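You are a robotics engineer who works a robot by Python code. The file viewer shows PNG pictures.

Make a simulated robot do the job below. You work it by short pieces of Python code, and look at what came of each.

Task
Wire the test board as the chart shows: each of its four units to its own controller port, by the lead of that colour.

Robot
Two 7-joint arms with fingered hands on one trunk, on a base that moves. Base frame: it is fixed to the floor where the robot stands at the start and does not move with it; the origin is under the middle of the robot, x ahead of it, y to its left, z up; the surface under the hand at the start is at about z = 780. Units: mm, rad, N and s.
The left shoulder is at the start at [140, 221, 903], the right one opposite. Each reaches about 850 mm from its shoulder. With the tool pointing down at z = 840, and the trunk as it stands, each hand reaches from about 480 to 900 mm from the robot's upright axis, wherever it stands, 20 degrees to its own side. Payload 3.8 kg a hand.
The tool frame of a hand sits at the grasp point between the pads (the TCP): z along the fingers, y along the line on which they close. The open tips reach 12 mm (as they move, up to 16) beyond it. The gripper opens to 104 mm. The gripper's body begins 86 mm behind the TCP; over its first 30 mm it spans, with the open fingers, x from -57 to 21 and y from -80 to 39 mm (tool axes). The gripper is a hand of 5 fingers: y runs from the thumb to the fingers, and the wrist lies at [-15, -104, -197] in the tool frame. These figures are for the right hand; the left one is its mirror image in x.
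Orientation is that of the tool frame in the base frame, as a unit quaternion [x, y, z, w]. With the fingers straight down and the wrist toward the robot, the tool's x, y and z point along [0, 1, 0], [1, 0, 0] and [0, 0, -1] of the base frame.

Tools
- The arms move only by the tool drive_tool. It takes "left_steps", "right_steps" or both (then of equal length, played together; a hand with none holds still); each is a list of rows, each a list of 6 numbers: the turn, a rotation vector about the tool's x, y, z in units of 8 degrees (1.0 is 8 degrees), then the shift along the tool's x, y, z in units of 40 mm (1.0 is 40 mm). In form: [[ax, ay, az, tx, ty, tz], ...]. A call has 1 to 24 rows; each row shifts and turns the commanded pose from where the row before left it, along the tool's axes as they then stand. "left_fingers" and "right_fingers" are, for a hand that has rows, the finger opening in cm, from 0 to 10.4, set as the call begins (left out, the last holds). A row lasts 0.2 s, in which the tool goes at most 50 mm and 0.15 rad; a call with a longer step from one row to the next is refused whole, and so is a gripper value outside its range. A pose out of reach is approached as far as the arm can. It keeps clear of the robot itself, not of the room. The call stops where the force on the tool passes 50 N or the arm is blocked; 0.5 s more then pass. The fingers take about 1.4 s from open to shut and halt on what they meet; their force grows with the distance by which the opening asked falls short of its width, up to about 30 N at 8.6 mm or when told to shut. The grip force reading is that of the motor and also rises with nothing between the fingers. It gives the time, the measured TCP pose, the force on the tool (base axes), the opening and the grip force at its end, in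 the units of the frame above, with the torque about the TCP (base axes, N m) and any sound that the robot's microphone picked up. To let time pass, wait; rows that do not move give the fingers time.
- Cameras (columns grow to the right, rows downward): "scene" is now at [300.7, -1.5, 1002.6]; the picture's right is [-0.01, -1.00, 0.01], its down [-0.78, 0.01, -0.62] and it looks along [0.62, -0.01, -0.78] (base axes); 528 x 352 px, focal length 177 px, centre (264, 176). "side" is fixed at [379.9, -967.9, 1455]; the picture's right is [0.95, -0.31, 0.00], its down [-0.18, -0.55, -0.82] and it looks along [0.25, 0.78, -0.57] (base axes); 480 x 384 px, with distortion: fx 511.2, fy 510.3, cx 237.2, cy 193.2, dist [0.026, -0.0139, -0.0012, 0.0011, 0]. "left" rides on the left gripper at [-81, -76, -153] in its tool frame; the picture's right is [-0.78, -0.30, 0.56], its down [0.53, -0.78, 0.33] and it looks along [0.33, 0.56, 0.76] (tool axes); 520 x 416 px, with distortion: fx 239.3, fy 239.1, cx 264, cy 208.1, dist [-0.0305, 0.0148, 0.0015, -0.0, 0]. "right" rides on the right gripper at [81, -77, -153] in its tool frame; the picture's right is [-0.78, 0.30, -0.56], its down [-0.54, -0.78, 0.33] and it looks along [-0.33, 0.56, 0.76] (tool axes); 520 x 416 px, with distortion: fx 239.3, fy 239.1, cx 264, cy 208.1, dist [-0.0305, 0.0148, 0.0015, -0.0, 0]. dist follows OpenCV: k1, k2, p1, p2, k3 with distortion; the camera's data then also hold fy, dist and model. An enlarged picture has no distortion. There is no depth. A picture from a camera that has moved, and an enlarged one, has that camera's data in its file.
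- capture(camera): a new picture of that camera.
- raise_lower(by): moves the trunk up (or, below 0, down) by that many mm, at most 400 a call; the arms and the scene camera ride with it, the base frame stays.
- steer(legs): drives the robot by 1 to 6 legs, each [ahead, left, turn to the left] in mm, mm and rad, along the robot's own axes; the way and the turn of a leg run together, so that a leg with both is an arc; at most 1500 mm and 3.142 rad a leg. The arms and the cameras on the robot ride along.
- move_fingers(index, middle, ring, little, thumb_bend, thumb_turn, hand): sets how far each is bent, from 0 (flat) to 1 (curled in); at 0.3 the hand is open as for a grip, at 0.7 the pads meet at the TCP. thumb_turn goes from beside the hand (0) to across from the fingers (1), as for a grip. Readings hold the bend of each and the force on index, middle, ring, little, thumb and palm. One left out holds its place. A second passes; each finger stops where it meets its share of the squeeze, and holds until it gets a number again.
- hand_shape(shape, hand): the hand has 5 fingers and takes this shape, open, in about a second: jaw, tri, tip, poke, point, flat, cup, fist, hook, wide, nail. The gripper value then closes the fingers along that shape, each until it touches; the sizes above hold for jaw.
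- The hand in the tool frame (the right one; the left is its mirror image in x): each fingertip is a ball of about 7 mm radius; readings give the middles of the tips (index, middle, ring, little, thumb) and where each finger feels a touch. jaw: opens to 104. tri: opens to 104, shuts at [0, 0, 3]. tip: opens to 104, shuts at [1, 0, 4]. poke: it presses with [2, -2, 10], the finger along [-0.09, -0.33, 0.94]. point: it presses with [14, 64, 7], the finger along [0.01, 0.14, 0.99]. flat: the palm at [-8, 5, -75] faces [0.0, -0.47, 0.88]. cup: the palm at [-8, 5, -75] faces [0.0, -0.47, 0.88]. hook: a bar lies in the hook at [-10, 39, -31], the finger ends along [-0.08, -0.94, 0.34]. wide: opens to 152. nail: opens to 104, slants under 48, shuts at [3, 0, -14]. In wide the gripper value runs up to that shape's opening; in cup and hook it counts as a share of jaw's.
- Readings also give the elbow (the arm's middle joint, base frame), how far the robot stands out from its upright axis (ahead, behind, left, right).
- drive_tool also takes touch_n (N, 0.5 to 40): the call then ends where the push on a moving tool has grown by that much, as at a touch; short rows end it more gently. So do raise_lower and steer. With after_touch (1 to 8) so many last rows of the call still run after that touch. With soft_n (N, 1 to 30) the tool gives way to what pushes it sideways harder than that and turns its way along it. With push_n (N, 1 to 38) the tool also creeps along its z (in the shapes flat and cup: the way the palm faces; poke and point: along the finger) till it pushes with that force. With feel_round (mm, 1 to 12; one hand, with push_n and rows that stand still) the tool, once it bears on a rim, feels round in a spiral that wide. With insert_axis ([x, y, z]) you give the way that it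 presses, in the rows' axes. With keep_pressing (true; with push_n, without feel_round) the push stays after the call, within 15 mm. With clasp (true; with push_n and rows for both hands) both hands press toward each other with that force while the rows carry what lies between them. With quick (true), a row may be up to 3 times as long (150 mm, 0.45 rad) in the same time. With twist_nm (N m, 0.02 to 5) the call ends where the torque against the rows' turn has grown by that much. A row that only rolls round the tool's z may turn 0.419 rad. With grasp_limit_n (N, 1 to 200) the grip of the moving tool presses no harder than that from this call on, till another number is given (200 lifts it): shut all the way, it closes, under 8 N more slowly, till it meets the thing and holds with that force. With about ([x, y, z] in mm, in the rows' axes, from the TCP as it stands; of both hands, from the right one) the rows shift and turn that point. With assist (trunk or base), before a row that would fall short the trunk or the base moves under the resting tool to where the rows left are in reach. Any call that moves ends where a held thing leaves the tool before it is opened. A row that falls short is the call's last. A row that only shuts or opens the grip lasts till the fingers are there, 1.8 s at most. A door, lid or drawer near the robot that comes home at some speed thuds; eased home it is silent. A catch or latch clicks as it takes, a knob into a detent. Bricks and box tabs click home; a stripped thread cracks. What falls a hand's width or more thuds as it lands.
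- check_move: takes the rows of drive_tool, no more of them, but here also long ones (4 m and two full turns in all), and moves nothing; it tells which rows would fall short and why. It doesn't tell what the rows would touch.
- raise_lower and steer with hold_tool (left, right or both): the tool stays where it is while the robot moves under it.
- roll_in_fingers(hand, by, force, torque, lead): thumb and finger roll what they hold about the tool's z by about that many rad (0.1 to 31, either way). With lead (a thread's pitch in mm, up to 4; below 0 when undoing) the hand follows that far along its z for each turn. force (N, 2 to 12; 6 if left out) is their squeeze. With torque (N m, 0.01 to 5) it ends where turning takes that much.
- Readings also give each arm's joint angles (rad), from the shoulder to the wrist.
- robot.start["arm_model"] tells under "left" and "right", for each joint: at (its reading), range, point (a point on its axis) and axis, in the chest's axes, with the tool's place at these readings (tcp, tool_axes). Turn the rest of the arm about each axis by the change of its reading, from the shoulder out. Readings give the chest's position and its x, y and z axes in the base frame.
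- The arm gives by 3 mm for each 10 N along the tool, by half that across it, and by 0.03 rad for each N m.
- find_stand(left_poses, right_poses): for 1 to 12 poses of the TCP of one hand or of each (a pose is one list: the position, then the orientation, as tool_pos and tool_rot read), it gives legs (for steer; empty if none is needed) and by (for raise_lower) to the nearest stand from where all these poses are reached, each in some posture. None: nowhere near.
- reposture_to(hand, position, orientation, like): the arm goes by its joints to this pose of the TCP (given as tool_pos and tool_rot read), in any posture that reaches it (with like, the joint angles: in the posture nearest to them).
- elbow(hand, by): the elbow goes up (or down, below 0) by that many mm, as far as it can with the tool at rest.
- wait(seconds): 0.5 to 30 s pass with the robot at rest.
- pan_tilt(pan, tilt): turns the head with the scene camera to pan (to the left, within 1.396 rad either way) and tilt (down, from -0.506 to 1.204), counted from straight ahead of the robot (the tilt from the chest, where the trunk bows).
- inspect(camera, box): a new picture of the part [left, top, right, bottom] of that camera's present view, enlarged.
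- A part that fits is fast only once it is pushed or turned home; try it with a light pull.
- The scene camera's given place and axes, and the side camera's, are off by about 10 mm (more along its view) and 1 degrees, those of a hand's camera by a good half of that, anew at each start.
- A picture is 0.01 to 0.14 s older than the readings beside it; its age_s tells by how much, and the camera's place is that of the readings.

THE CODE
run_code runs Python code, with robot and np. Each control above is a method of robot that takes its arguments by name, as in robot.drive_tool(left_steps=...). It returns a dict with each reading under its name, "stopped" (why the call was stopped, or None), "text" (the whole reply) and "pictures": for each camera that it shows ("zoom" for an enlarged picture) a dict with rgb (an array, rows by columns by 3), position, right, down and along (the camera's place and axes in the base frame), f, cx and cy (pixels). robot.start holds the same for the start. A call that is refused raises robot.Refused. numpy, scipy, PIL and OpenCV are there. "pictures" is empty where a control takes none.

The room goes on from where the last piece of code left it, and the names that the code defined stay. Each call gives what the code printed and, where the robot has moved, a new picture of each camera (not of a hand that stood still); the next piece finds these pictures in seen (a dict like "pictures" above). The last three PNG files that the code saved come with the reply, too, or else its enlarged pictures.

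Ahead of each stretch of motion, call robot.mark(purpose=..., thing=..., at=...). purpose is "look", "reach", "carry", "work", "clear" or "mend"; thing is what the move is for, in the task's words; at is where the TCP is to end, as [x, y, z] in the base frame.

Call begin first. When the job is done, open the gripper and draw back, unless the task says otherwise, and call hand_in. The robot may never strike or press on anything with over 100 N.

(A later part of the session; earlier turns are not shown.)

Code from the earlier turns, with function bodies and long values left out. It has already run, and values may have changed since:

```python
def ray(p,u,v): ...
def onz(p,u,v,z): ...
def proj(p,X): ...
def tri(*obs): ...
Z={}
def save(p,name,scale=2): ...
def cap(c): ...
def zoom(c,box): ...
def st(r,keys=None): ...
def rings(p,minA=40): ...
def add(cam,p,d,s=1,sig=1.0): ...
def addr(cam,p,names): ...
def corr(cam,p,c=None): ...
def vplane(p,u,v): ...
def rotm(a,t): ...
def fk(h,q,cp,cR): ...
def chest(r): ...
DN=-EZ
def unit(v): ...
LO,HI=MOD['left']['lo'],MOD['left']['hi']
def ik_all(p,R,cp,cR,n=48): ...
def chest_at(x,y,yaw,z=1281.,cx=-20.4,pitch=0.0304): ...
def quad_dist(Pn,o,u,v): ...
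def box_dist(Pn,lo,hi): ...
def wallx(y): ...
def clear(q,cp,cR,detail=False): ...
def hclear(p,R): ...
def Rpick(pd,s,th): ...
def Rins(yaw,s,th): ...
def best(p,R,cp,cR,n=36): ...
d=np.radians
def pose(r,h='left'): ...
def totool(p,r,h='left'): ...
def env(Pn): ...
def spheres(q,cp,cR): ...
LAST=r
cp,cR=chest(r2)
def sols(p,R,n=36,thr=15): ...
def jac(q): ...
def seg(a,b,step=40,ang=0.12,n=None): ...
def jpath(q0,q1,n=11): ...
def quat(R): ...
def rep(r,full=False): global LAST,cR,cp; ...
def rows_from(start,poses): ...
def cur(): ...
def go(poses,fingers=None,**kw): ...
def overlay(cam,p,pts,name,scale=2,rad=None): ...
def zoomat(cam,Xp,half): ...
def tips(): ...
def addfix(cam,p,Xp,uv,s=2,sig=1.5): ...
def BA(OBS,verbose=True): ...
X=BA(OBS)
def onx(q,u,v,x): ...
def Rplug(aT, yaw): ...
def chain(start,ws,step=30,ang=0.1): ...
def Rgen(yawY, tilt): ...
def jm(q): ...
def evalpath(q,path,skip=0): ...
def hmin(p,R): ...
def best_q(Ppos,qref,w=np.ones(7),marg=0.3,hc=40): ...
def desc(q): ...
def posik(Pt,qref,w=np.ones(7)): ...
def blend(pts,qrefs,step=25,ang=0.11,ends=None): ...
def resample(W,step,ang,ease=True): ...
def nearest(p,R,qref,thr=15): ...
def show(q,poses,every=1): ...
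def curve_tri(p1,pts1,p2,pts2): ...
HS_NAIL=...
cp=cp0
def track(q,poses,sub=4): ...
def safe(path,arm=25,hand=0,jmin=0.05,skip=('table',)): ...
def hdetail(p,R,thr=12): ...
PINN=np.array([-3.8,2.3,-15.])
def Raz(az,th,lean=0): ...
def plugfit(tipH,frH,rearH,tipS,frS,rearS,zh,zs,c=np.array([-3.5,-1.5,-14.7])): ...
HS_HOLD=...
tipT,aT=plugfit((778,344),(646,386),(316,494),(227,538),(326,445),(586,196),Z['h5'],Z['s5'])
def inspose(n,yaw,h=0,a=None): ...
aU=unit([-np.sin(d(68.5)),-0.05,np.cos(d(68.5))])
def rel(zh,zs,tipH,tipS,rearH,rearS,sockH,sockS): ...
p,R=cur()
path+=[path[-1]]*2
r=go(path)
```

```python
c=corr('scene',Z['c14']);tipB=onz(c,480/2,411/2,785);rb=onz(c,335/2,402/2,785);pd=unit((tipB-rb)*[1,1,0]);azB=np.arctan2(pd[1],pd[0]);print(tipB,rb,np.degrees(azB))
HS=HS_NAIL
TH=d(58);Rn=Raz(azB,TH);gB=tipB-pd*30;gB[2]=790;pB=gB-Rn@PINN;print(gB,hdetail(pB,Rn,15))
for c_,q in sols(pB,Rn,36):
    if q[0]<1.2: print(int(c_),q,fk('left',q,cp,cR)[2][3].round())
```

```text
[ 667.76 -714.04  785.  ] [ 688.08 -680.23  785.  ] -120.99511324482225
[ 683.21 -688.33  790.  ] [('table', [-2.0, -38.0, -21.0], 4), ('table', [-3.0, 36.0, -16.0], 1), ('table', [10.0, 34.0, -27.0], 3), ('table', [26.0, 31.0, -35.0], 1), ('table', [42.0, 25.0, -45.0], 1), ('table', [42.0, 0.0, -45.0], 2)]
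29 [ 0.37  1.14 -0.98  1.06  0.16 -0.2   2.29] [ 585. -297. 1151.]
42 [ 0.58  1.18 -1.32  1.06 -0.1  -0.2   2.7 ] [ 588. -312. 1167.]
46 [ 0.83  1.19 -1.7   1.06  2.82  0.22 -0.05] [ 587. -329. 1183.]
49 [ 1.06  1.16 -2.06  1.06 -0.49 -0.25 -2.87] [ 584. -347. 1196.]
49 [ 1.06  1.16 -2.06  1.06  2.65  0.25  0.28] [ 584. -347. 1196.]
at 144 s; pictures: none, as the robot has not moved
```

```python
p,R=cur();qn=np.array(LAST['left_joint angles'])
back=-R[:,2]*[1,1,0];back=unit(back)
W0=[(p,R)]*3+chain((p,R),[(p+back*14+[0,0,4],R),(p+back*26+[0,0,30],R)],step=12)
q1=track(qn,W0)[-1]
hovB=(pB+[0,0,45],Rn)
def route(qmid,qend):
    Bp=blend([W0[-1][0],(705,-400,950),(715,-520,985),(695,-660,900),hovB[0]],[q1,None,qmid,None,qend],step=30,ang=0.12,ends=(R,Rn))
    return Bp,Bp+seg(hovB,(pB,Rn),step=12)
cands=[q for c_,q in sols(*hovB,60) if q[0]<1.3 and abs(q[6])<2.4]
for qe in cands:
    Bp,full=route(None,qe);ev=evalpath(q1,full);print(qe,len(Bp),ev)
```

```text
[-0.01  1.1  -0.33  1.25  0.56 -0.36  1.61] 25 {'jm': np.float64(0.53), 'arm': -25, 'hand': 1, 'err': np.float64(0.0), 'q': array([ 0.04,  0.86, -0.17,  1.06,  0.63, -0.33,  1.23])}
[-0.01  1.1  -0.33  1.25 -2.59  0.36 -1.53] 36 {'jm': np.float64(0.0), 'arm': 37, 'hand': -34, 'err': np.float64(148.8), 'q': array([-1.14,  2.25, -0.28,  1.26, -1.05, -0.48, -1.73])}
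[ 0.04  1.16 -0.46  1.25  0.5  -0.33  1.76] 25 {'jm': np.float64(0.53), 'arm': -4, 'hand': 1, 'err': np.float64(0.0), 'q': array([ 0.12,  1.01, -0.49,  1.06,  0.5 , -0.26,  1.64])}
[ 0.04  1.16 -0.46  1.25 -2.64  0.33 -1.38] 36 {'jm': np.float64(0.0), 'arm': 37, 'hand': -32, 'err': np.float64(197.3), 'q': array([-1.15,  2.28, -0.28,  1.3 , -0.83, -0.61, -1.85])}
[ 0.13  1.21 -0.63  1.25  0.44 -0.31  1.93] 25 {'jm': np.float64(0.53), 'arm': 10, 'hand': 1, 'err': np.float64(0.0), 'q': array([ 0.21,  1.08, -0.69,  1.06,  0.37, -0.23,  1.91])}
[ 0.13  1.21 -0.63  1.25 -2.71  0.31 -1.22] 36 {'jm': np.float64(0.01), 'arm': 37, 'hand': -30, 'err': np.float64(147.9), 'q': array([-1.15,  2.19, -0.21,  1.23, -1.05, -0.44, -1.8 ])}
[ 0.26  1.26 -0.83  1.25  0.35 -0.28  2.11] 24 {'jm': np.float64(0.53), 'arm': 26, 'hand': 1, 'err': np.float64(0.0), 'q': array([ 0.34,  1.13, -0.93,  1.06,  0.19, -0.21,  2.23])}
[ 0.26  1.26 -0.83  1.25 -2.79  0.28 -1.03] 36 {'jm': np.float64(0.0), 'arm': 37, 'hand': -27, 'err': np.float64(134.0), 'q': array([-1.15,  2.05, -0.03,  1.25, -0.97, -0.35, -2.09])}
[ 0.45  1.3  -1.09  1.25  0.24 -0.27  2.31] 24 {'jm': np.float64(0.42), 'arm': 36, 'hand': 1, 'err': np.float64(0.0), 'q': array([ 0.52,  1.17, -1.22,  1.06, -0.03, -0.2 ,  2.58])}
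at 144 s; pictures: none, as the robot has not moved
```

```python
qe=cands[-1];Bp,full=route(None,qe)
robot.mark(purpose='clear',thing='yellow plug in port 4',at=[float(x) for x in W0[-1][0]])
r=go(W0,fingers=2.4)
robot.mark(purpose='reach',thing='yellow lead, second plug',at=[float(x) for x in pB])
safe(Bp,hand=10)
r=go(Bp)
Z['h13']=zoom('left',[200,190,330,310]);save(Z['h13'],'a.png')
Z['s5']=zoom('side',[270,215,420,384]);save(Z['s5'],'b.png')
```

```text
t 147.1 stop None | p [ 689.2 -376.   863.7] F [-0.2, -0.1, 0.4] w 23.4 g 0.1 ff [0.0, 0.1, 0.0, 0.1, 0.0, 0.1]
   q [ 0.19  1.62 -1.91  1.62  1.6   1.49 -1.28] el [624.6, -228.8, 1271.3] chart 30 hand table 33 chest [ 112.2 -174.7 1282. ]
    {"left joints allow a turn about the tool's z of": [1.396, -2.967]}
check: rows 24 arm 37 hand 36 jm 0.52 err 0.0 q_end [ 0.62  1.32 -1.32  1.24  0.14 -0.26  2.48]
t 152.4 stop None | p [ 680.5 -693.8  819.4] F [0.4, 1.3, -1.1] w 23.4 g 0.0 ff [0.0, 0.1, 0.0, 0.1, 0.0, 0.0]
   q [ 0.45  1.29 -1.09  1.23  0.22 -0.26  2.33] el [602.0, -292.1, 1188.7] chart 58 hand table 45 chest [ 112.4 -175.7 1281.2]
    {"left joints allow a turn about the tool's z of": [0.175, -1.571]}
at 152 s; pictures: scene, left, side, a.png, b.png
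```

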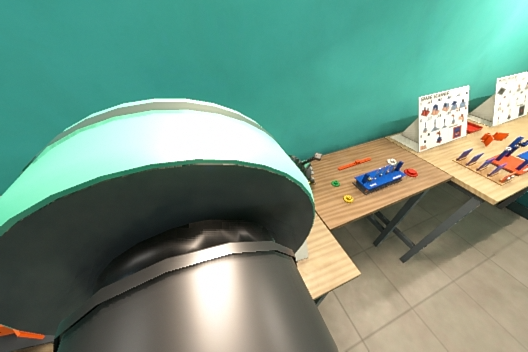

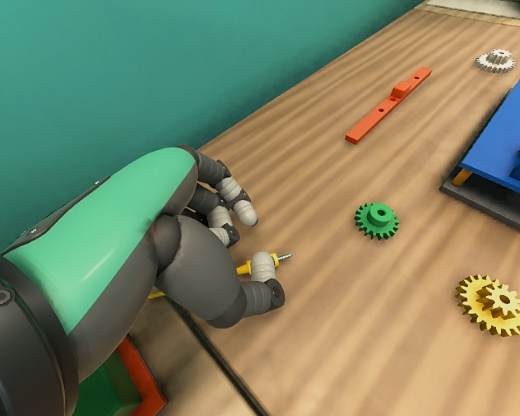

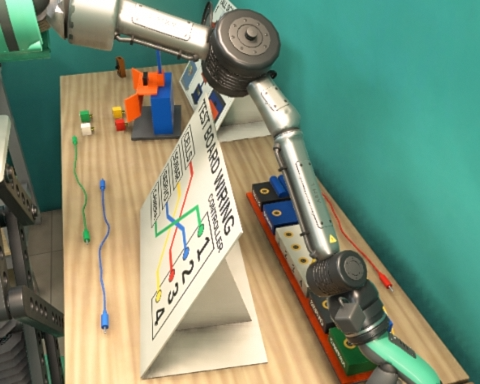

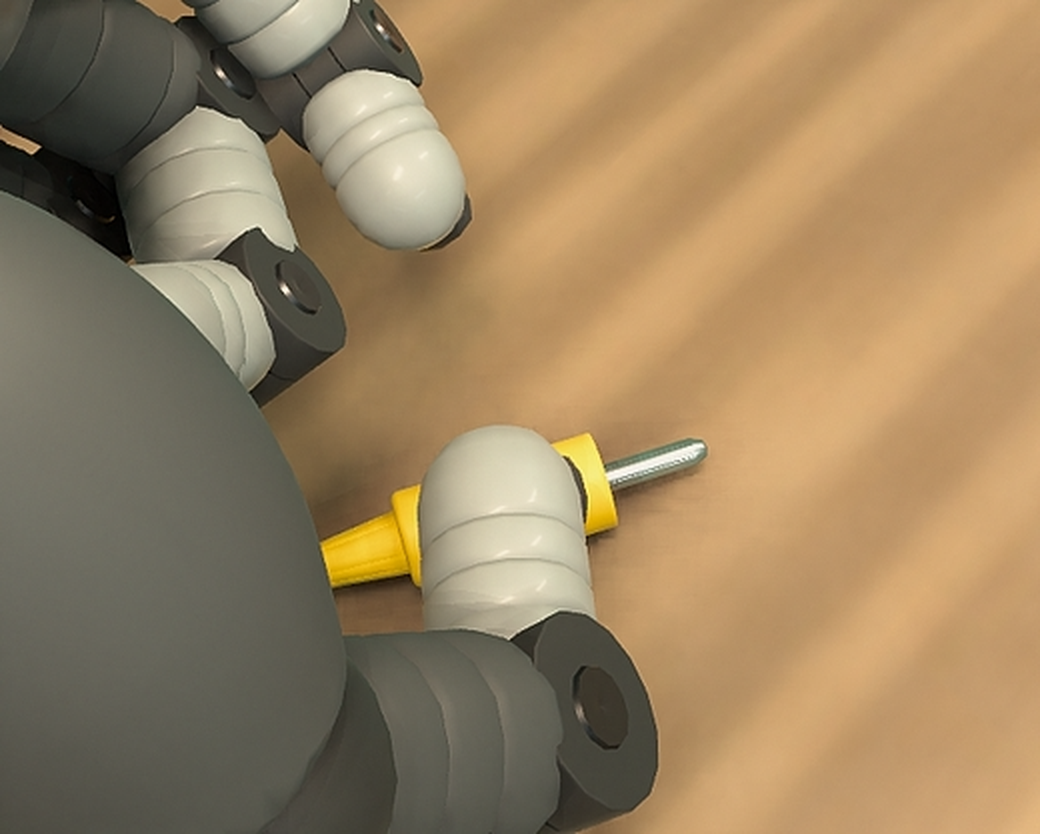

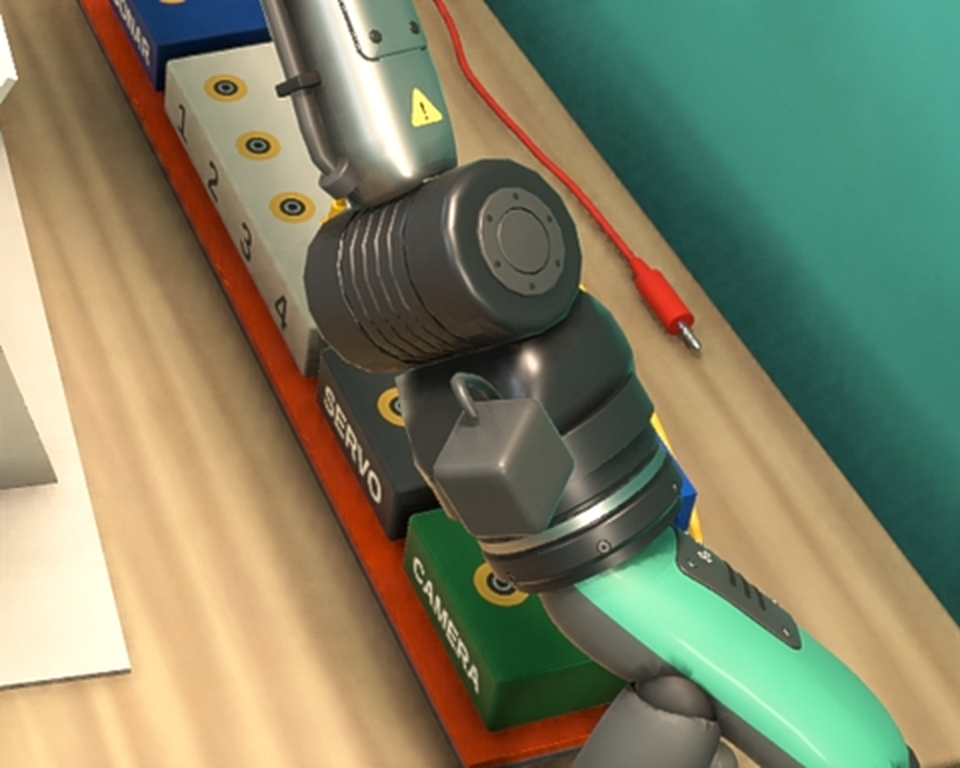

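```python
h=corr('left',Z['h13']);print(tri((h,707/2,448/2),(c,480/2,411/2)))
def plug_on_table(h,tip,rear,z=786.):
    t=onz(h,tip[0]/2-.25,tip[1]/2-.25,z);b=onz(h,rear[0]/2-.25,rear[1]/2-.25,z);pd=unit((t-b)*[1,1,0]);print('tip',t,'len',np.linalg.norm(t-b).round(1),'az',np.degrees(np.arctan2(pd[1],pd[0])).round(1));return t,pd
tB,pd=plug_on_table(h,(707,448),(405,537),785.5)
PINN=np.array([-3.6,1.0,-14.5])
def descend(tB,pd,th=58,back=30.5,daz=0,lean=0,dz=0,shift=(0,0,0)):
    Rn=Raz(np.arctan2(pd[1],pd[0])+d(daz),d(th),d(lean));g=tB-pd*back+shift;g[2]=790+dz;pB=g-Rn@PINN
    p,R=cur();path=[]
    if p[2]-pB[2]>16: path=chain((p,R),[(pB+[0,0,13],Rn)],step=9)
    path+=seg(path[-1] if path else (p,R),(pB+[0,0,-4],Rn),step=3.5)
    return path
path=descend(tB,pd);safe(path,arm=20,hand=3)
r=go(path,touch_n=3,grasp_limit_n=8);print(LAST['left_fingertips'],r.get('left_touch'));p,R=cur();print('pinch',p+R@PINN)
Z['h13']=zoom('left',[200,180,320,300]);save(Z['h13'],'a.png')
```

```text
(array([ 666.94, -713.35,  786.06]), [0.1, 0.1])
tip [ 667.1  -713.65  785.5 ] len 39.4 az -122.4
check: rows 9 arm 30 hand 20 jm 0.65 err 0.0 q_end [ 0.4   1.14 -1.04  1.03  0.1  -0.16  2.35]
t 155.5 stop stopped in row 9 (left hand): the force on the tool changed by as much as was asked; the commanded pose now lies on the row's line, as far along as the tool got | p [ 680.5 -689.1  775.8] F [-0.1, -1.5, 0.8] w 24.0 g 0.0 ff [0.4, 0.0, 0.0, 0.0, 0.6, 0.0]
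   q [ 0.43  1.16 -1.09  1.04  0.05 -0.17  2.42] el [584.1, -306.2, 1157.2] chart 36 hand table 2 chest [ 112.9 -174.5 1283.5]
    {"left joints allow a turn about the tool's z of": [0.698, -1.396], 'stopped in row 9 (left hand)': "the force on the tool changed by as much as was asked; the commanded pose now lies on the row's line, as far along as the tool got"}
[[-2.9, 19.4, -14.1], [7.5, -3.7, -46.7], [24.2, -7.6, -55.4], [36.3, -8.5, -62.0], [-2.6, -20.0, -15.2]] [[3.2, 23.7, -7.5], None, None, None, [1.6, -21.8, -7.2]]
pinch [ 683.73 -685.77  790.04]
at 155 s; pictures: scene, left, side, a.png
```

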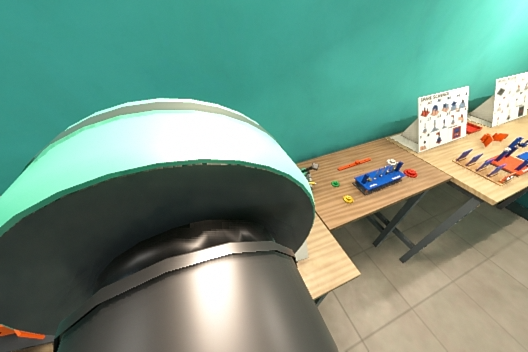

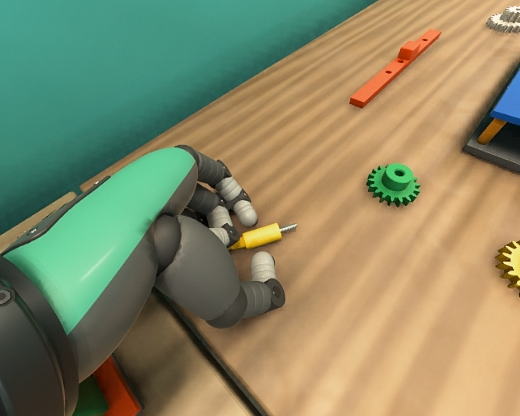

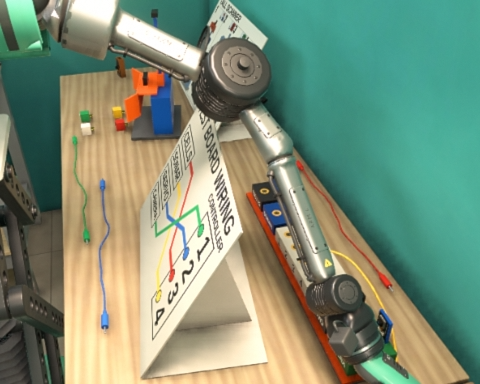

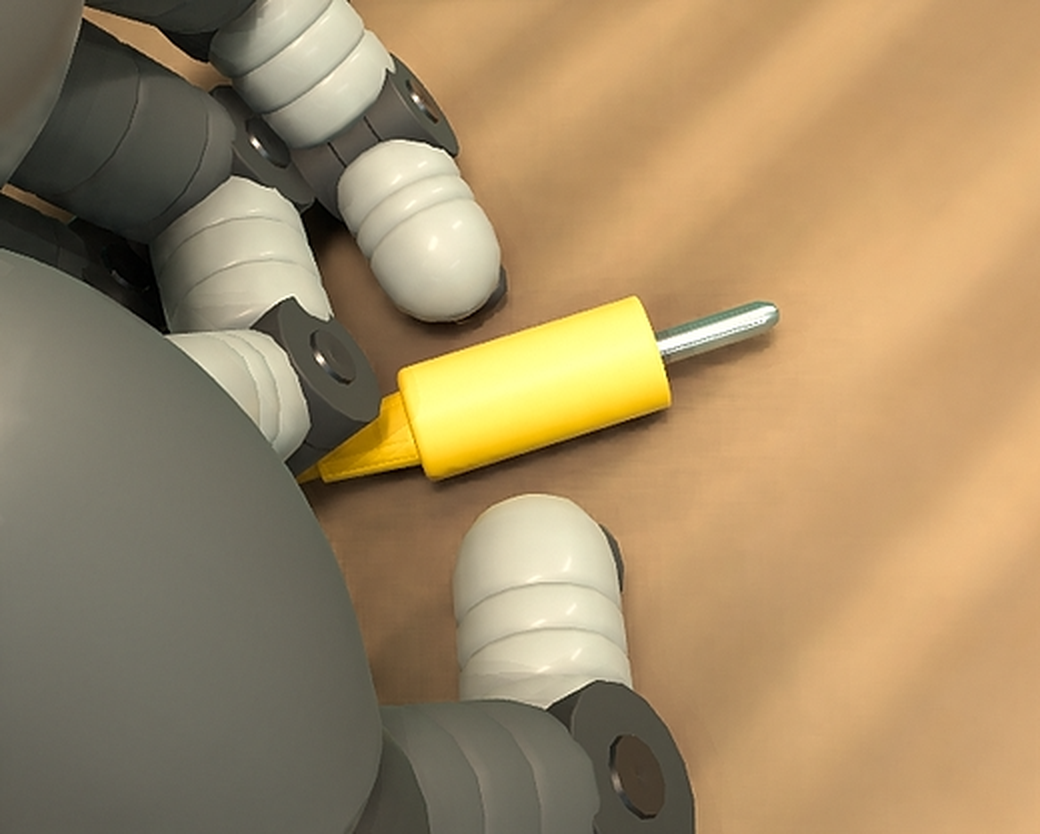

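```python
p,R=cur()[:2] if isinstance(cur(),tuple) else (None,None)
print(cur())
```

```text
(array([ 680.5, -689.1,  775.8]), array([[ 0.46,  0.84, -0.28],
       [ 0.72, -0.54, -0.44],
       [-0.52,  0.01, -0.85]]))
at 155 s; pictures: none, as the robot has not moved
```

```python
save(zoom('left',[200,150,360,290]),'/tmp/a.png');save(cap('side'),'/tmp/b.png');save(cap('left'),'/tmp/c.png')
```

```text
at 155 s; pictures: a.png, b.png, c.png
```

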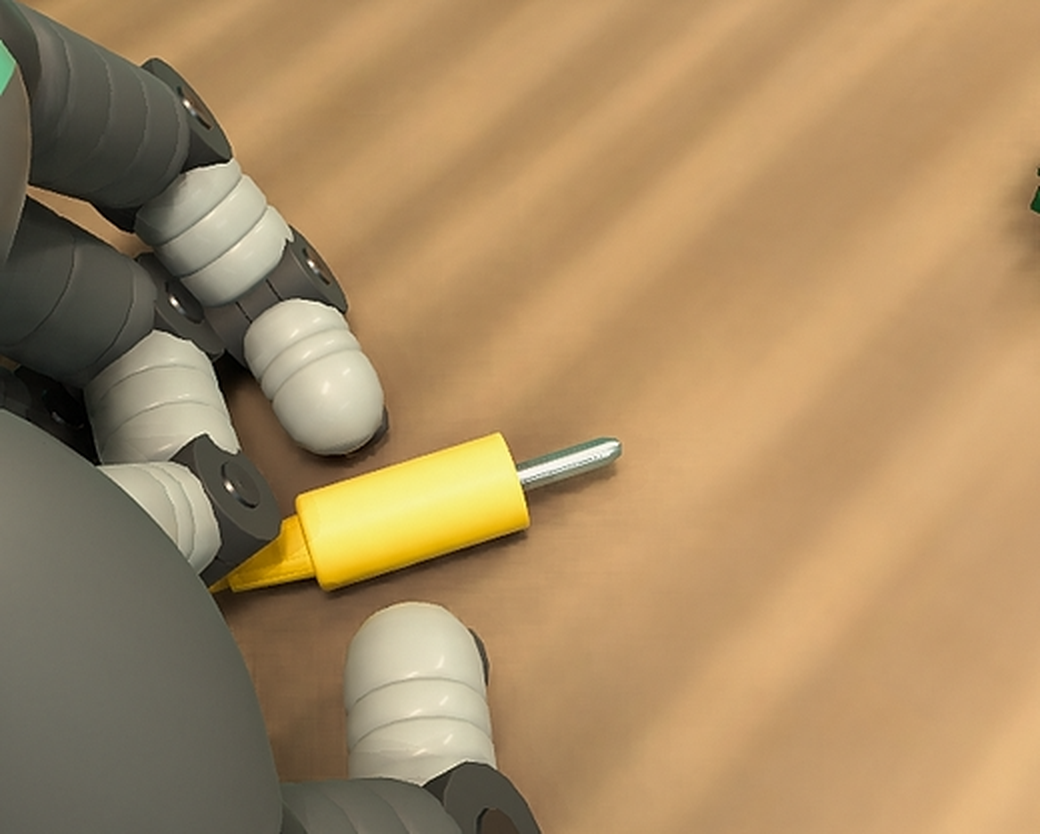

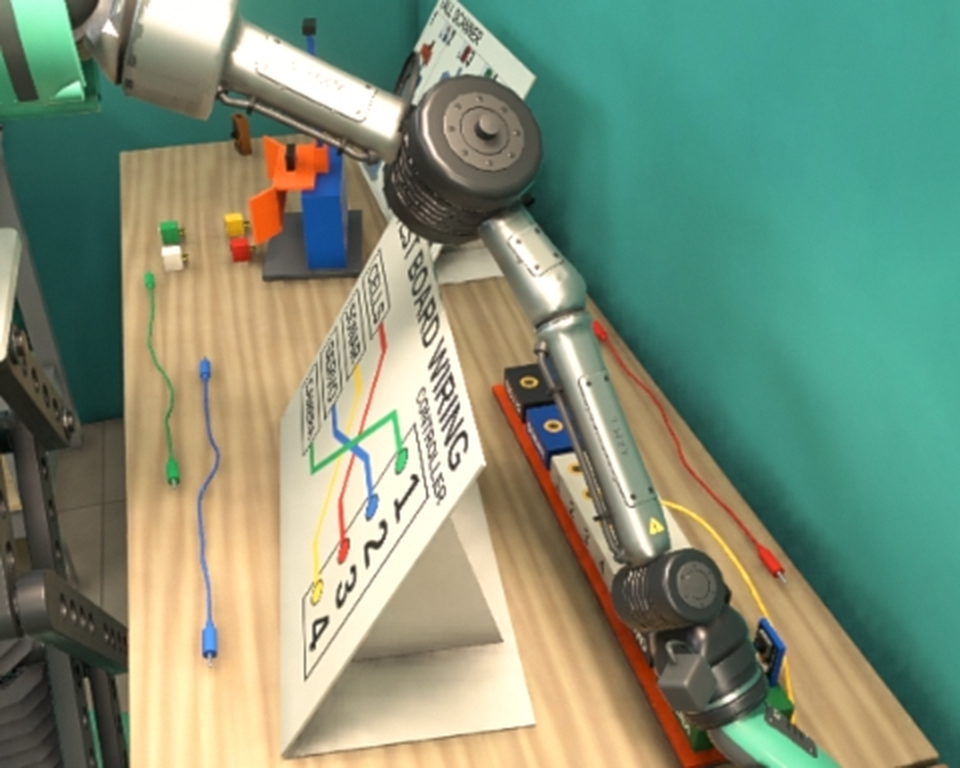

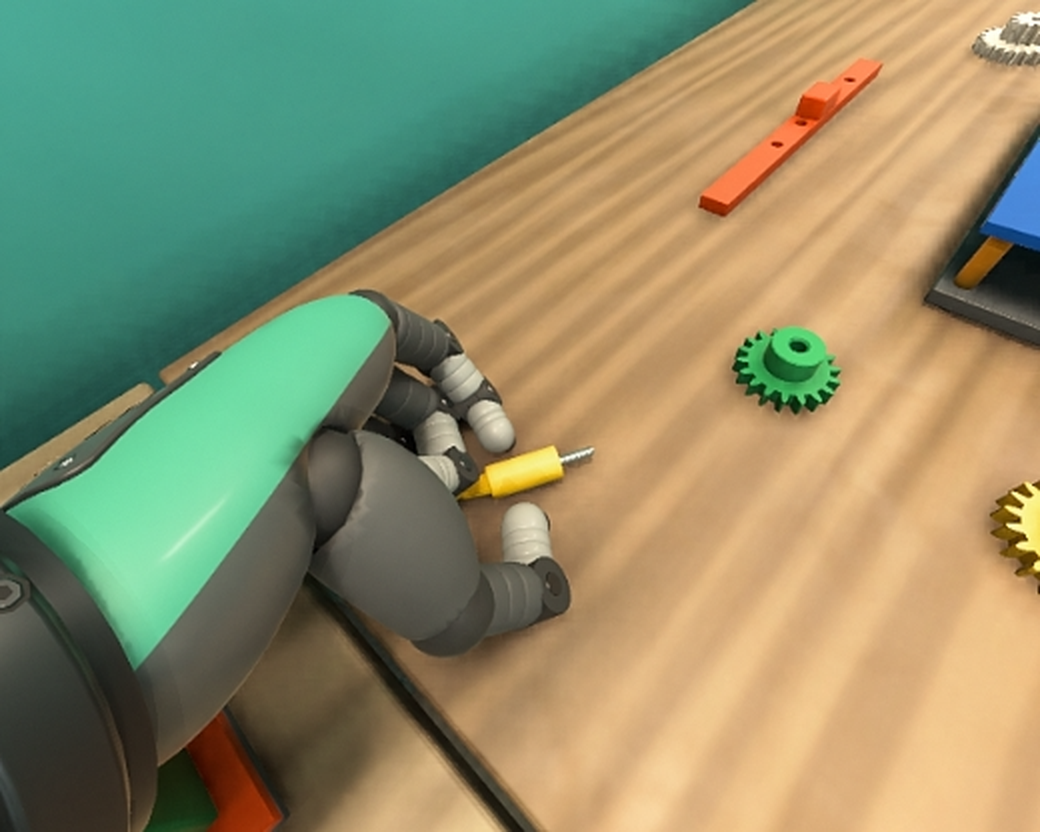

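```python
p,R=cur()
r=robot.drive_tool(left_steps=[[0]*6]*6,left_fingers=0,grasp_limit_n=8,push_n=3,insert_axis=list(R.T@DN));rep(r)
save(zoom('left',[200,150,360,290]),'/tmp/a.png')
```

```text
t 157.5 stop None | p [ 679.  -690.1  773.8] F [-0.4, -0.4, 3.9] w 6.7 g 7.8 ff [8.0, 0.0, 0.0, 0.0, 8.5, 0.0]
   q [ 0.43  1.15 -1.08  1.04  0.05 -0.17  2.42] el [584.1, -306.2, 1157.2] chart 35 hand table 0 chest [ 112.5 -174.2 1283.5]
    {"left joints allow a turn about the tool's z of": [0.698, -1.396]}
at 158 s; pictures: scene, left, side, a.png
```

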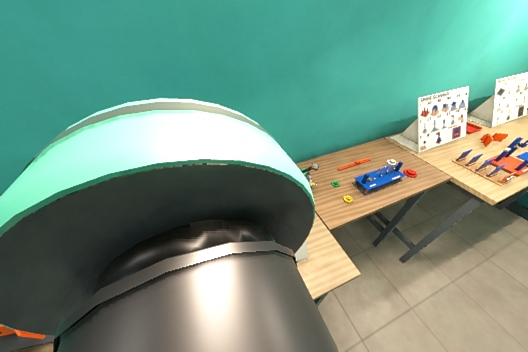

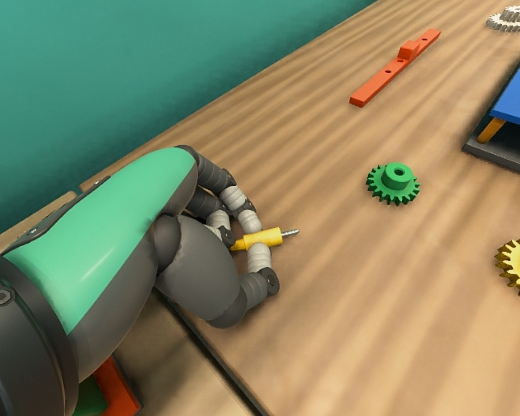

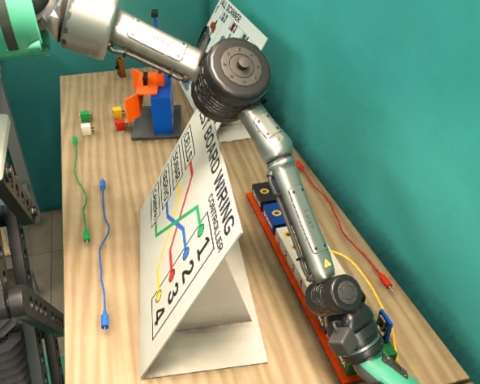

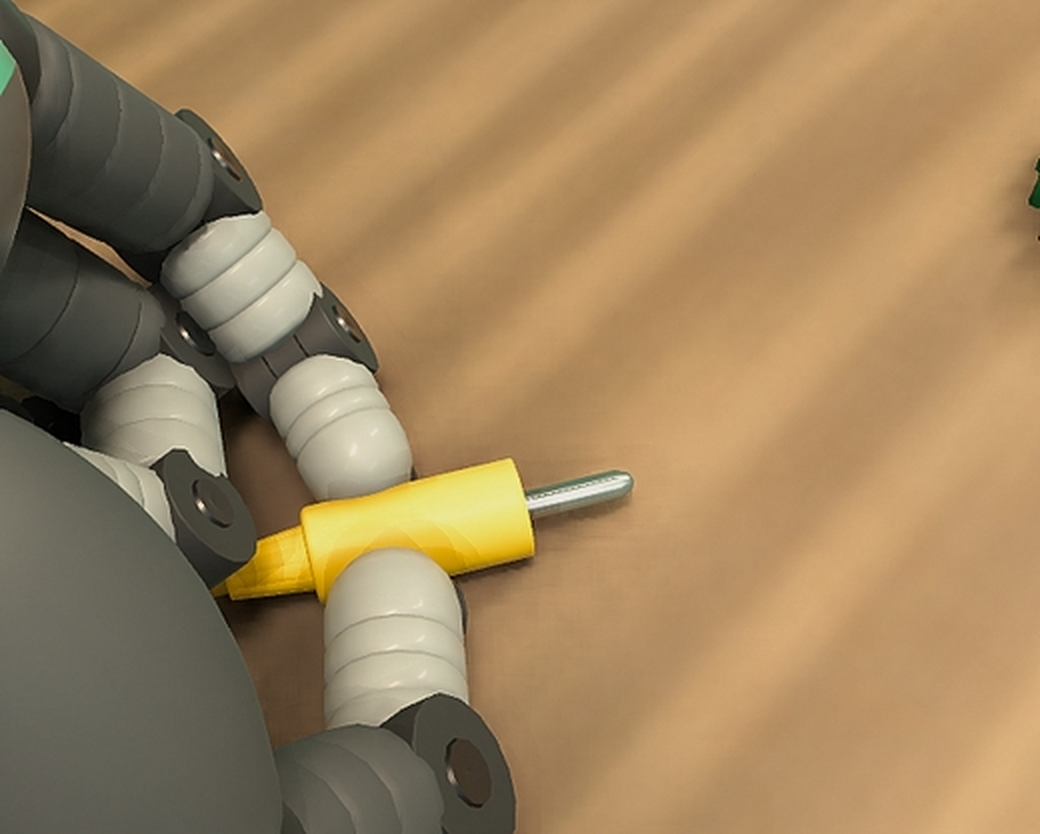

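```python
print(tipT,aT,aU if 'aU' in globals() else None)
HS=HS_HOLD
tipT=np.array([-27,-5.6,2.9]);aT=unit(np.array([-0.87,-0.15,0.46]))
for yaw in (-30,-40,-50,-60,-70):
    pI,RI=inspose('SONAR',yaw,0)
    q=nearest(pI,RI,np.array([0,1.6,-1.6,1.45,1.4,1.45,-1.0]))
    print(yaw,pI,q,hclear(pI,RI))
```

```text
[-28.94  -5.8   -0.69] [-0.95 -0.11  0.29] [-0.93 -0.05  0.37]
-30 [ 719.66 -208.81  845.78] [-1.13  0.09  0.84  1.45 -0.26  0.91 -0.21] {'chart': 45, 'gusset': 97, 'wall': 163, 'table': 27, 'board': 17, 'parts': 19, 'chart2': 178, 'scanner': 205}
-40 [ 718.4  -210.07  845.78] [-1.14  0.21  0.82  1.31 -0.28  1.1  -0.23] {'chart': 73, 'gusset': 99, 'wall': 157, 'table': 27, 'board': 17, 'parts': 16, 'chart2': 156, 'scanner': 195}
-50 [ 716.95 -211.1   845.78] [-0.46  1.32 -1.7   1.16  1.65  1.89 -0.97] {'chart': 94, 'gusset': 102, 'wall': 151, 'table': 27, 'board': 17, 'parts': 10, 'chart2': 141, 'scanner': 196}
-60 [ 715.34 -211.86  845.78] [-0.46  1.28 -1.71  0.99  1.54  1.93 -0.94] {'chart': 116, 'gusset': 107, 'wall': 117, 'table': 27, 'board': 17, 'parts': 5, 'chart2': 136, 'scanner': 208}
-70 [ 713.62 -212.32  845.78] [-0.44  1.21 -1.75  0.78  1.44  1.98 -0.91] {'chart': 123, 'gusset': 114, 'wall': 83, 'table': 27, 'board': 17, 'parts': 0, 'chart2': 141, 'scanner': 225}
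at 158 s; pictures: none, as the robot has not moved
```

```python
for yaw in (-30,-40,-45,-50,-60):
    pI,RI=inspose('SONAR',yaw,-13.5)
    print(yaw,hclear(pI,RI))
    for c,q in sorted(sols(*inspose('SONAR',yaw,0),n=60),key=lambda x:-x[0])[:60:8]: print('    ',int(c),q,round(jm(q),2))
print(LO,HI)
```

```text
-30 {'chart': 50, 'gusset': 97, 'wall': 163, 'table': 13, 'board': 4, 'parts': 17, 'chart2': 175, 'scanner': 204}
     40 [-1.15  0.1   0.82  1.45 -0.22  0.9  -0.24] 0.0
-40 {'chart': 79, 'gusset': 99, 'wall': 157, 'table': 13, 'board': 4, 'parts': 14, 'chart2': 154, 'scanner': 195}
     51 [-1.12  0.19  0.84  1.31 -0.32  1.1  -0.21] 0.03
     35 [-0.77 -0.    1.3   1.31 -0.95  1.32  0.1 ] 0.38
-45 {'chart': 90, 'gusset': 100, 'wall': 154, 'table': 13, 'board': 4, 'parts': 13, 'chart2': 146, 'scanner': 194}
     58 [-1.15  0.29  0.78  1.24 -0.25  1.18 -0.26] 0.0
     40 [-0.83  0.08  1.22  1.24 -0.87  1.37  0.04] 0.33
     23 [-0.98  1.32 -1.02  1.24  1.54  1.76 -0.99] 0.17
     22 [ 2.69  1.8   1.44  1.24 -1.42 -1.88  2.16] 0.13
     17 [-0.58  0.03  1.54  1.24 -1.23  1.56  0.16] 0.43
-50 {'chart': 101, 'gusset': 102, 'wall': 151, 'table': 13, 'board': 4, 'parts': 9, 'chart2': 140, 'scanner': 196}
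     57 [-1.13  0.33  0.78  1.16 -0.29  1.28 -0.26] 0.02
     44 [-0.88  0.16  1.15  1.16 -0.79  1.42 -0.02] 0.28
     34 [-1.1   1.27 -0.82  1.16  1.39  1.73 -0.96] 0.05
     32 [-0.71  1.32 -1.37  1.16  1.56  1.84 -0.97] 0.17
     30 [ 2.91  1.83  1.13  1.16  1.75  1.95 -0.96] 0.05
-60 {'chart': 123, 'gusset': 107, 'wall': 117, 'table': 13, 'board': 4, 'parts': 3, 'chart2': 135, 'scanner': 208}
     53 [-1.11  0.48  0.69  0.99 -0.27  1.46 -0.33] 0.04
     48 [-0.94  0.34  0.99  0.99 -0.66  1.54 -0.16] 0.21
     44 [-0.9   0.32  1.06  0.99 -0.75  1.57 -0.12] 0.25
     43 [-0.81  1.26 -1.2   0.99  1.35  1.84 -0.93] 0.17
     42 [-0.46  1.28 -1.71  0.99  1.54  1.93 -0.94] 0.08
     24 [-0.69  0.25  1.37  0.99 -1.12  1.72 -0.01] 0.28
[-1.15 -0.4  -2.57  0.03 -2.86 -2.01 -3.  ] [2.97 2.57 2.57 2.51 2.86 2.01 3.  ]
at 158 s; pictures: none, as the robot has not moved
```

```python
cp0,cR0=cp.copy(),cR.copy()
bx=lambda y:113.3+0.0392*(y+194.8)
qins=np.array([0,1.6,-1.6,1.45,1.4,1.45,-1.0])
BALL=np.array([-12.8,62.8,0.9])
for y in (-120,-80,-40,0,40):
    cp,cR=chest_at(bx(y),y,-1.61)
    out=[]
    pI,RI=inspose('SONAR',-45,0);q=nearest(pI,RI,qins);print(y,'SONAR',q,int(clear(q,cp,cR)),round(jm(q),2))
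    Rs=Rgen(d(-16),d(-25));ps=np.array([866,-450,789.])-Rs@BALL
    sc,q=best(ps,Rs,cp,cR);print('    sweep',int(sc),q)
    Rn=Raz(d(-112),d(58));pn=np.array([812,-420,790.])-Rn@PINN
    sc,q=best(pn,Rn,cp,cR);print('    pick',int(sc),q)
    pI,RI=inspose('p3',-50,0);sc,q=best(pI,RI,cp,cR);print('    p3',int(sc),q)
    Rn=Raz(d(-125),d(58));pn=np.array([665,-670,790.])-Rn@PINN
    sc,q=best(pn,Rn,cp,cR);print('    pick2',int(sc),q)
cp,cR=cp0,cR0
```

```text
-120 SONAR [-0.06  1.49 -1.92  1.43  1.69  1.72 -1.04] 31 0.28
    sweep 62 [-0.84  1.27  0.06  1.28  0.01 -0.24  2.53]
    pick 80 [-0.16  1.44 -0.97  1.12 -1.29 -0.34 -2.11]
    p3 48 [ 0.02  1.6  -1.59  1.49 -1.6  -1.32  2.1 ]
    pick2 26 [ 1.17  0.95 -2.27  0.84 -0.74 -0.17 -2.46]
-80 SONAR [-0.5   1.54 -1.35  1.48  1.64  1.59 -1.06] 39 0.41
    sweep 66 [-0.51  1.3  -0.22  1.2   0.2  -0.26  2.35]
    pick 80 [ 0.81  1.39 -2.03  1.05 -1.17 -0.35 -2.06]
    p3 32 [-0.99  1.62 -0.5   1.49 -1.57 -1.24  2.11]
    pick2 0 [ 0.95  0.81 -1.79  0.5   2.67 -0.04  0.13]
-40 SONAR [-1.15  0.49  0.61  1.52 -0.01  0.75 -0.35] 93 0.01
    sweep 69 [ 0.18  1.36 -1.01  1.1   0.22 -0.25  2.52]
    pick 74 [ 0.89  1.3  -2.08  0.95 -1.17 -0.29 -2.03]
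    p3 23 [-1.    0.93  0.34  1.47 -2.66 -0.6   2.54]
    pick2 -999 None
0 SONAR [-0.06  1.6  -1.57  1.55  1.64  1.38 -1.08] 58 0.63
    sweep 67 [ 0.83  1.29 -1.76  0.97  0.3  -0.22  2.63]
    pick 64 [ 0.92  1.2  -2.08  0.81 -1.25 -0.22 -1.92]
    p3 41 [ 0.36  1.54 -1.59  1.43 -1.65 -0.98  2.13]
    pick2 -999 None
40 SONAR [ 0.42  1.61 -1.93  1.55  1.62  1.25 -1.09] 71 0.64
    sweep 57 [ 1.07  1.13 -2.13  0.79  0.51 -0.15  2.61]
    pick 44 [ 1.    1.03 -2.31  0.6  -1.49 -0.2  -1.47]
    p3 38 [ 0.87  1.48 -2.05  1.37 -1.62 -0.92  2.15]
    pick2 -999 None
at 158 s; pictures: none, as the robot has not moved
```

```python
sh=np.array([bx(-50)-113.3,144.8,0])
cp,cR=cp0+sh,cR0
pI,RI=inspose('SONAR',-45,24);qI=nearest(pI,RI,np.array([-0.2,1.57,-1.5,1.5,1.64,1.5,-1.07]));print(qI,clear(qI,cp,cR))
cp,cR=cp0,cR0
p,R=cur();q=np.array(LAST['left_joint angles'])
lift=[(p+[0,0,8*k],R) for k in (1,2,3)]
q1=track(q,lift)[-1]
pts=[lift[-1][0],[700,-665,880],[755,-570,960],[785,-470,990],np.array([770,-250,965])-sh,np.array([730,-216,905])-sh,pI-sh]
qm=0.5*(q1+qI)
full=blend(pts,[q1,None,None,0.35*q1+0.65*qI,None,None,qI],step=28,ang=0.11,ends=(R,RI))
qs=show(q1,full,2)
```

```text
[-0.6   1.64 -1.22  1.58  1.67  1.56 -1.06] 49.801094894671365
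0 [ 681. -689.  807.] [ 0.48  1.26 -1.16  1.16  0.12 -0.17  2.37] el [ 599. -294. 1185.] chart 57 hand table 34 pin -134 3 err 0.0
2 [ 688. -681.  842.] [ 0.45  1.37 -1.12  1.21  0.04 -0.02  2.32] el [ 611. -280. 1211.] chart 84 hand parts 54 pin -144 1 err 0.0
4 [ 698. -667.  876.] [ 0.08  1.44 -0.7   1.24  0.06  0.14  2.1 ] el [ 618. -260. 1227.] chart 107 hand parts 75 pin -155 -2 err 0.0
6 [ 712. -648.  904.] [-0.37  1.56 -0.35  1.26  0.49  0.3   1.57] el [ 623. -255. 1260.] wall 118 hand parts 70 pin -165 -7 err 0.0
8 [ 729. -622.  928.] [-0.35  1.74 -0.6   1.28  0.9   0.53  1.16] el [ 621. -269. 1305.] wall 99 hand wall 68 pin -174 -15 err 0.0
10 [ 745. -592.  948.] [-0.27  1.84 -0.81  1.3   0.99  0.7   0.95] el [ 617. -270. 1331.] wall 83 hand wall 49 pin 177 -23 err 0.0
12 [ 759. -561.  964.] [-0.21  1.9  -0.98  1.31  1.03  0.85  0.74] el [ 614. -268. 1349.] wall 71 hand wall 34 pin 170 -32 err 0.0
14 [ 773. -526.  979.] [-0.16  1.96 -1.13  1.33  1.06  0.99  0.52] el [ 611. -263. 1364.] wall 61 hand wall 22 pin 161 -42 err 0.0
16 [ 784. -485.  989.] [-0.12  2.   -1.28  1.35  1.07  1.11  0.28] el [ 608. -256. 1377.] wall 56 hand wall 15 pin 151 -51 err 0.0
18 [ 780. -436.  984.] [-0.07  2.01 -1.45  1.4   1.09  1.23 -0.01] el [ 608. -247. 1380.] wall 61 hand wall 21 pin 140 -60 err 0.0
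20 [ 762. -391.  962.] [-0.02  1.96 -1.63  1.47  1.17  1.35 -0.35] el [ 613. -236. 1367.] wall 82 hand wall 47 pin 134 -69 err 0.0
22 [ 733. -366.  922.] [ 0.03  1.83 -1.77  1.53  1.35  1.45 -0.71] el [ 622. -228. 1329.] chart 104 hand parts 73 pin 145 -80 err 0.0
24 [ 715. -356.  881.] [ 0.06  1.68 -1.83  1.57  1.57  1.51 -1.  ] el [ 625. -227. 1286.] chart 51 hand board 41 pin 164 -90 err 0.0
25 [ 712. -355.  870.] [ 0.06  1.64 -1.84  1.58  1.63  1.52 -1.06] el [ 625. -227. 1275.] chart 41 hand board 40 pin 35 -90 err 0.0
at 158 s; pictures: none, as the robot has not moved
```

```python
for by,yaw in ((-50,-45),(-30,-45),(-30,-50),(-10,-45)):
    sh=np.array([bx(by)-113.3,by+194.8,0])
    cp,cR=cp0+sh,cR0
    pI,RI=inspose('SONAR',yaw,24);qI=posik(pI,np.array([-0.2,1.62,-1.55,1.58,1.64,1.47,-1.07]));qI=track(qI,[(pI,RI)],10)[-1]
    cp,cR=cp0,cR0
    pts=[lift[-1][0],[697,-665,880],[730,-575,955],[748,-480,985],np.array([748,-250,965])-sh,np.array([725,-216,905])-sh,pI-sh]
    full=blend(pts,[q1,None,None,0.35*q1+0.65*qI,None,None,qI],step=28,ang=0.11,ends=(R,RI))
    e=evalpath(q1,full);print(by,yaw,len(full),e)
    cp,cR=cp0+sh,cR0
    pd_,Rd=inspose('SONAR',yaw,-16);qq=track(e['q'],seg((pI,RI),(pd_,Rd),10))[-1];print('   deep',qq,{k:int(v) for k,v in clear(qq,cp,cR,True).items()})
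    cp,cR=cp0,cR0
```

```text
-50 -45 25 {'jm': np.float64(0.48), 'arm': 41, 'hand': 33, 'err': np.float64(0.0), 'q': array([-0.01,  1.64, -1.77,  1.58,  1.63,  1.52, -1.06])}
   deep [-0.01  1.5  -1.77  1.43  1.66  1.52 -1.05] {'chart': 42, 'gusset': 254, 'wall': 186, 'table': 147, 'board': 126, 'parts': 129, 'chart2': 176, 'scanner': 220, 'self': 262}
-30 -45 25 {'jm': np.float64(0.55), 'arm': 43, 'hand': 33, 'err': np.float64(0.0), 'q': array([ 0.06,  1.66, -1.78,  1.59,  1.62,  1.46, -1.07])}
   deep [ 0.06  1.52 -1.79  1.45  1.65  1.47 -1.06] {'chart': 47, 'gusset': 258, 'wall': 186, 'table': 148, 'board': 127, 'parts': 131, 'chart2': 174, 'scanner': 218, 'self': 263}
-30 -50 25 {'jm': np.float64(0.53), 'arm': 55, 'hand': 27, 'err': np.float64(0.0), 'q': array([ 0.06,  1.64, -1.79,  1.53,  1.54,  1.48, -1.03])}
   deep [ 0.06  1.5  -1.8   1.38  1.57  1.48 -1.02] {'chart': 55, 'gusset': 263, 'wall': 171, 'table': 147, 'board': 127, 'parts': 126, 'chart2': 168, 'scanner': 219, 'self': 262}
-10 -45 24 {'jm': np.float64(0.56), 'arm': 44, 'hand': 34, 'err': np.float64(0.0), 'q': array([ 0.14,  1.67, -1.79,  1.61,  1.62,  1.4 , -1.07])}
   deep [ 0.13  1.53 -1.8   1.46  1.65  1.41 -1.06] {'chart': 52, 'gusset': 262, 'wall': 186, 'table': 148, 'board': 129, 'parts': 132, 'chart2': 172, 'scanner': 215, 'self': 263}
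at 158 s; pictures: none, as the robot has not moved
```

```python
sh=np.array([bx(-50)-113.3,144.8,0])
cp,cR=cp0+sh,cR0
pI,RI=inspose('SONAR',-45,24);qI=posik(pI,np.array([-0.2,1.62,-1.55,1.58,1.64,1.47,-1.07]));qI=track(qI,[(pI,RI)],10)[-1]
cp,cR=cp0,cR0
robot.mark(purpose='carry',thing='yellow lead, second plug, to the SONAR socket',at=[float(v) for v in pI])
r=go(lift+[(lift[-1][0]+[0,0,10],R)])
save(zoom('left',[200,150,360,290]),'/tmp/a.png')
```

```text
t 158.8 stop None | p [ 678.6 -689.1  806.4] F [-0.2, 0.2, -0.9] w 5.7 g 3.4 ff [3.8, 0.0, 0.1, 0.0, 3.7, 0.0]
   q [ 0.47  1.26 -1.14  1.19  0.15 -0.22  2.38] el [602.2, -293.6, 1185.9] chart 55 hand table 33 chest [ 112.9 -174.5 1283.5]
    {"left joints allow a turn about the tool's z of": [0.175, -1.571]}
at 159 s; pictures: scene, left, side, a.png
```

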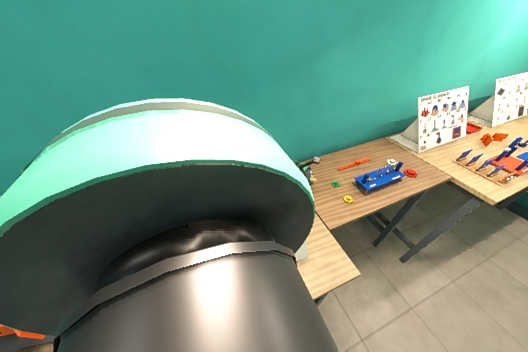

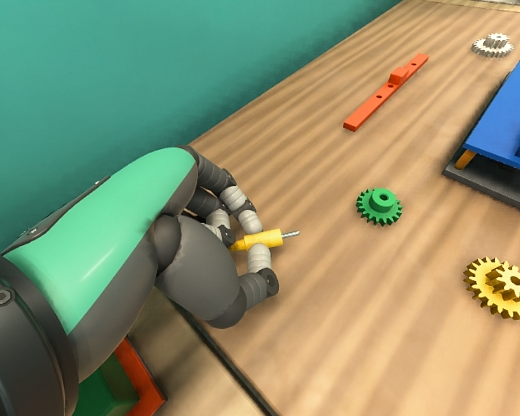

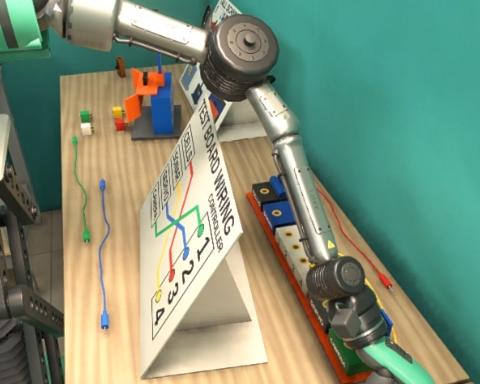

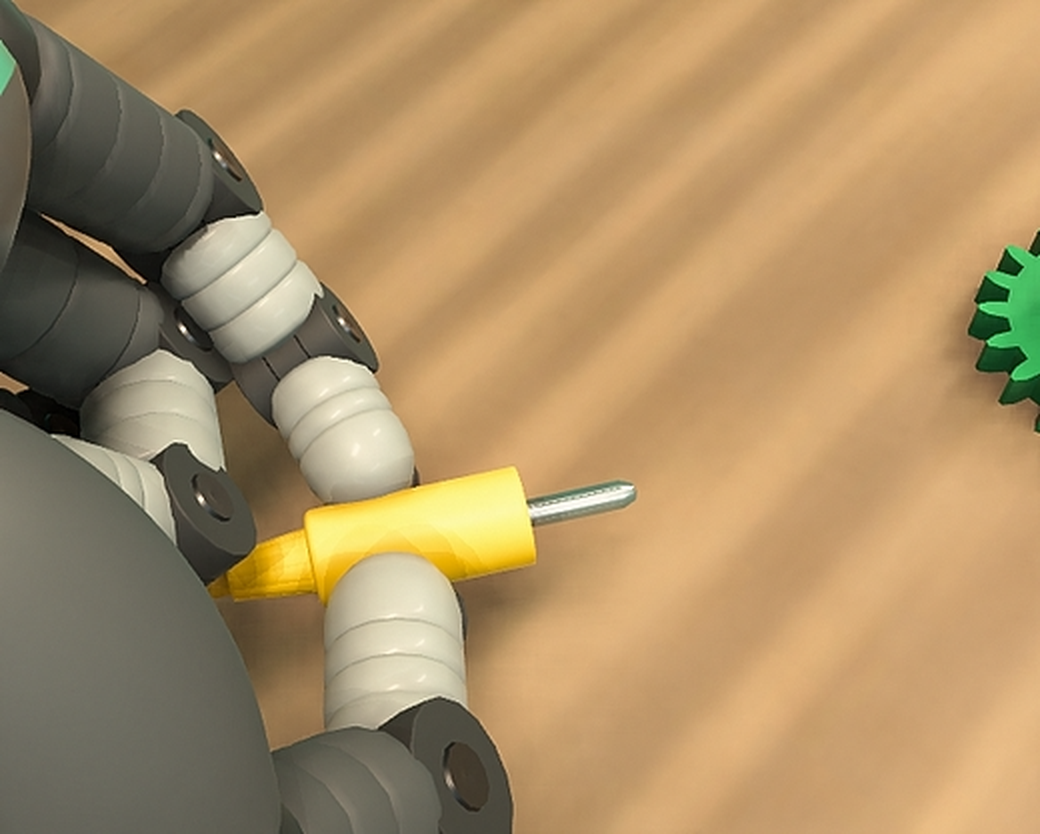

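```python
p,R=cur();q=np.array(LAST['left_joint angles'])
pts=[p,[697,-665,880],[730,-575,955],[748,-480,985],np.array([748,-250,965])-sh,np.array([725,-216,905])-sh,pI-sh]
full=blend(pts,[q,None,None,0.35*q+0.65*qI,None,None,qI],step=28,ang=0.11,ends=(R,RI))
k=min(range(len(full)),key=lambda i:np.linalg.norm(full[i][0]-[748,-480,985]))
part=resample([(p,R)]+full[:k+1],28,0.11)
safe(part,arm=25,hand=20)
r=go(part,fingers=0,grasp_limit_n=17)
save(zoom('left',[200,150,360,290]),'/tmp/a.png');save(cap('side'),'/tmp/b.png')
```

```text
check: rows 18 arm 62 hand 40 jm 0.58 err 0.0 q_end [-0.11  1.99 -1.35  1.46  1.21  1.25  0.12]
t 162.8 stop None | p [ 749.1 -478.1  987.8] F [1.1, 0.4, -0.3] w 4.2 g 7.5 ff [7.0, 0.0, 0.1, 0.0, 7.1, 0.0]
   q [-0.05  1.99 -1.38  1.45  1.18  1.24  0.14] el [609.6, -249.6, 1375.2] wall 76 hand wall 40 chest [ 113.1 -174.3 1283.4]
    {"left joints allow a turn about the tool's z of": [2.967, -1.92]}
at 163 s; pictures: scene, left, side, a.png, b.png
```

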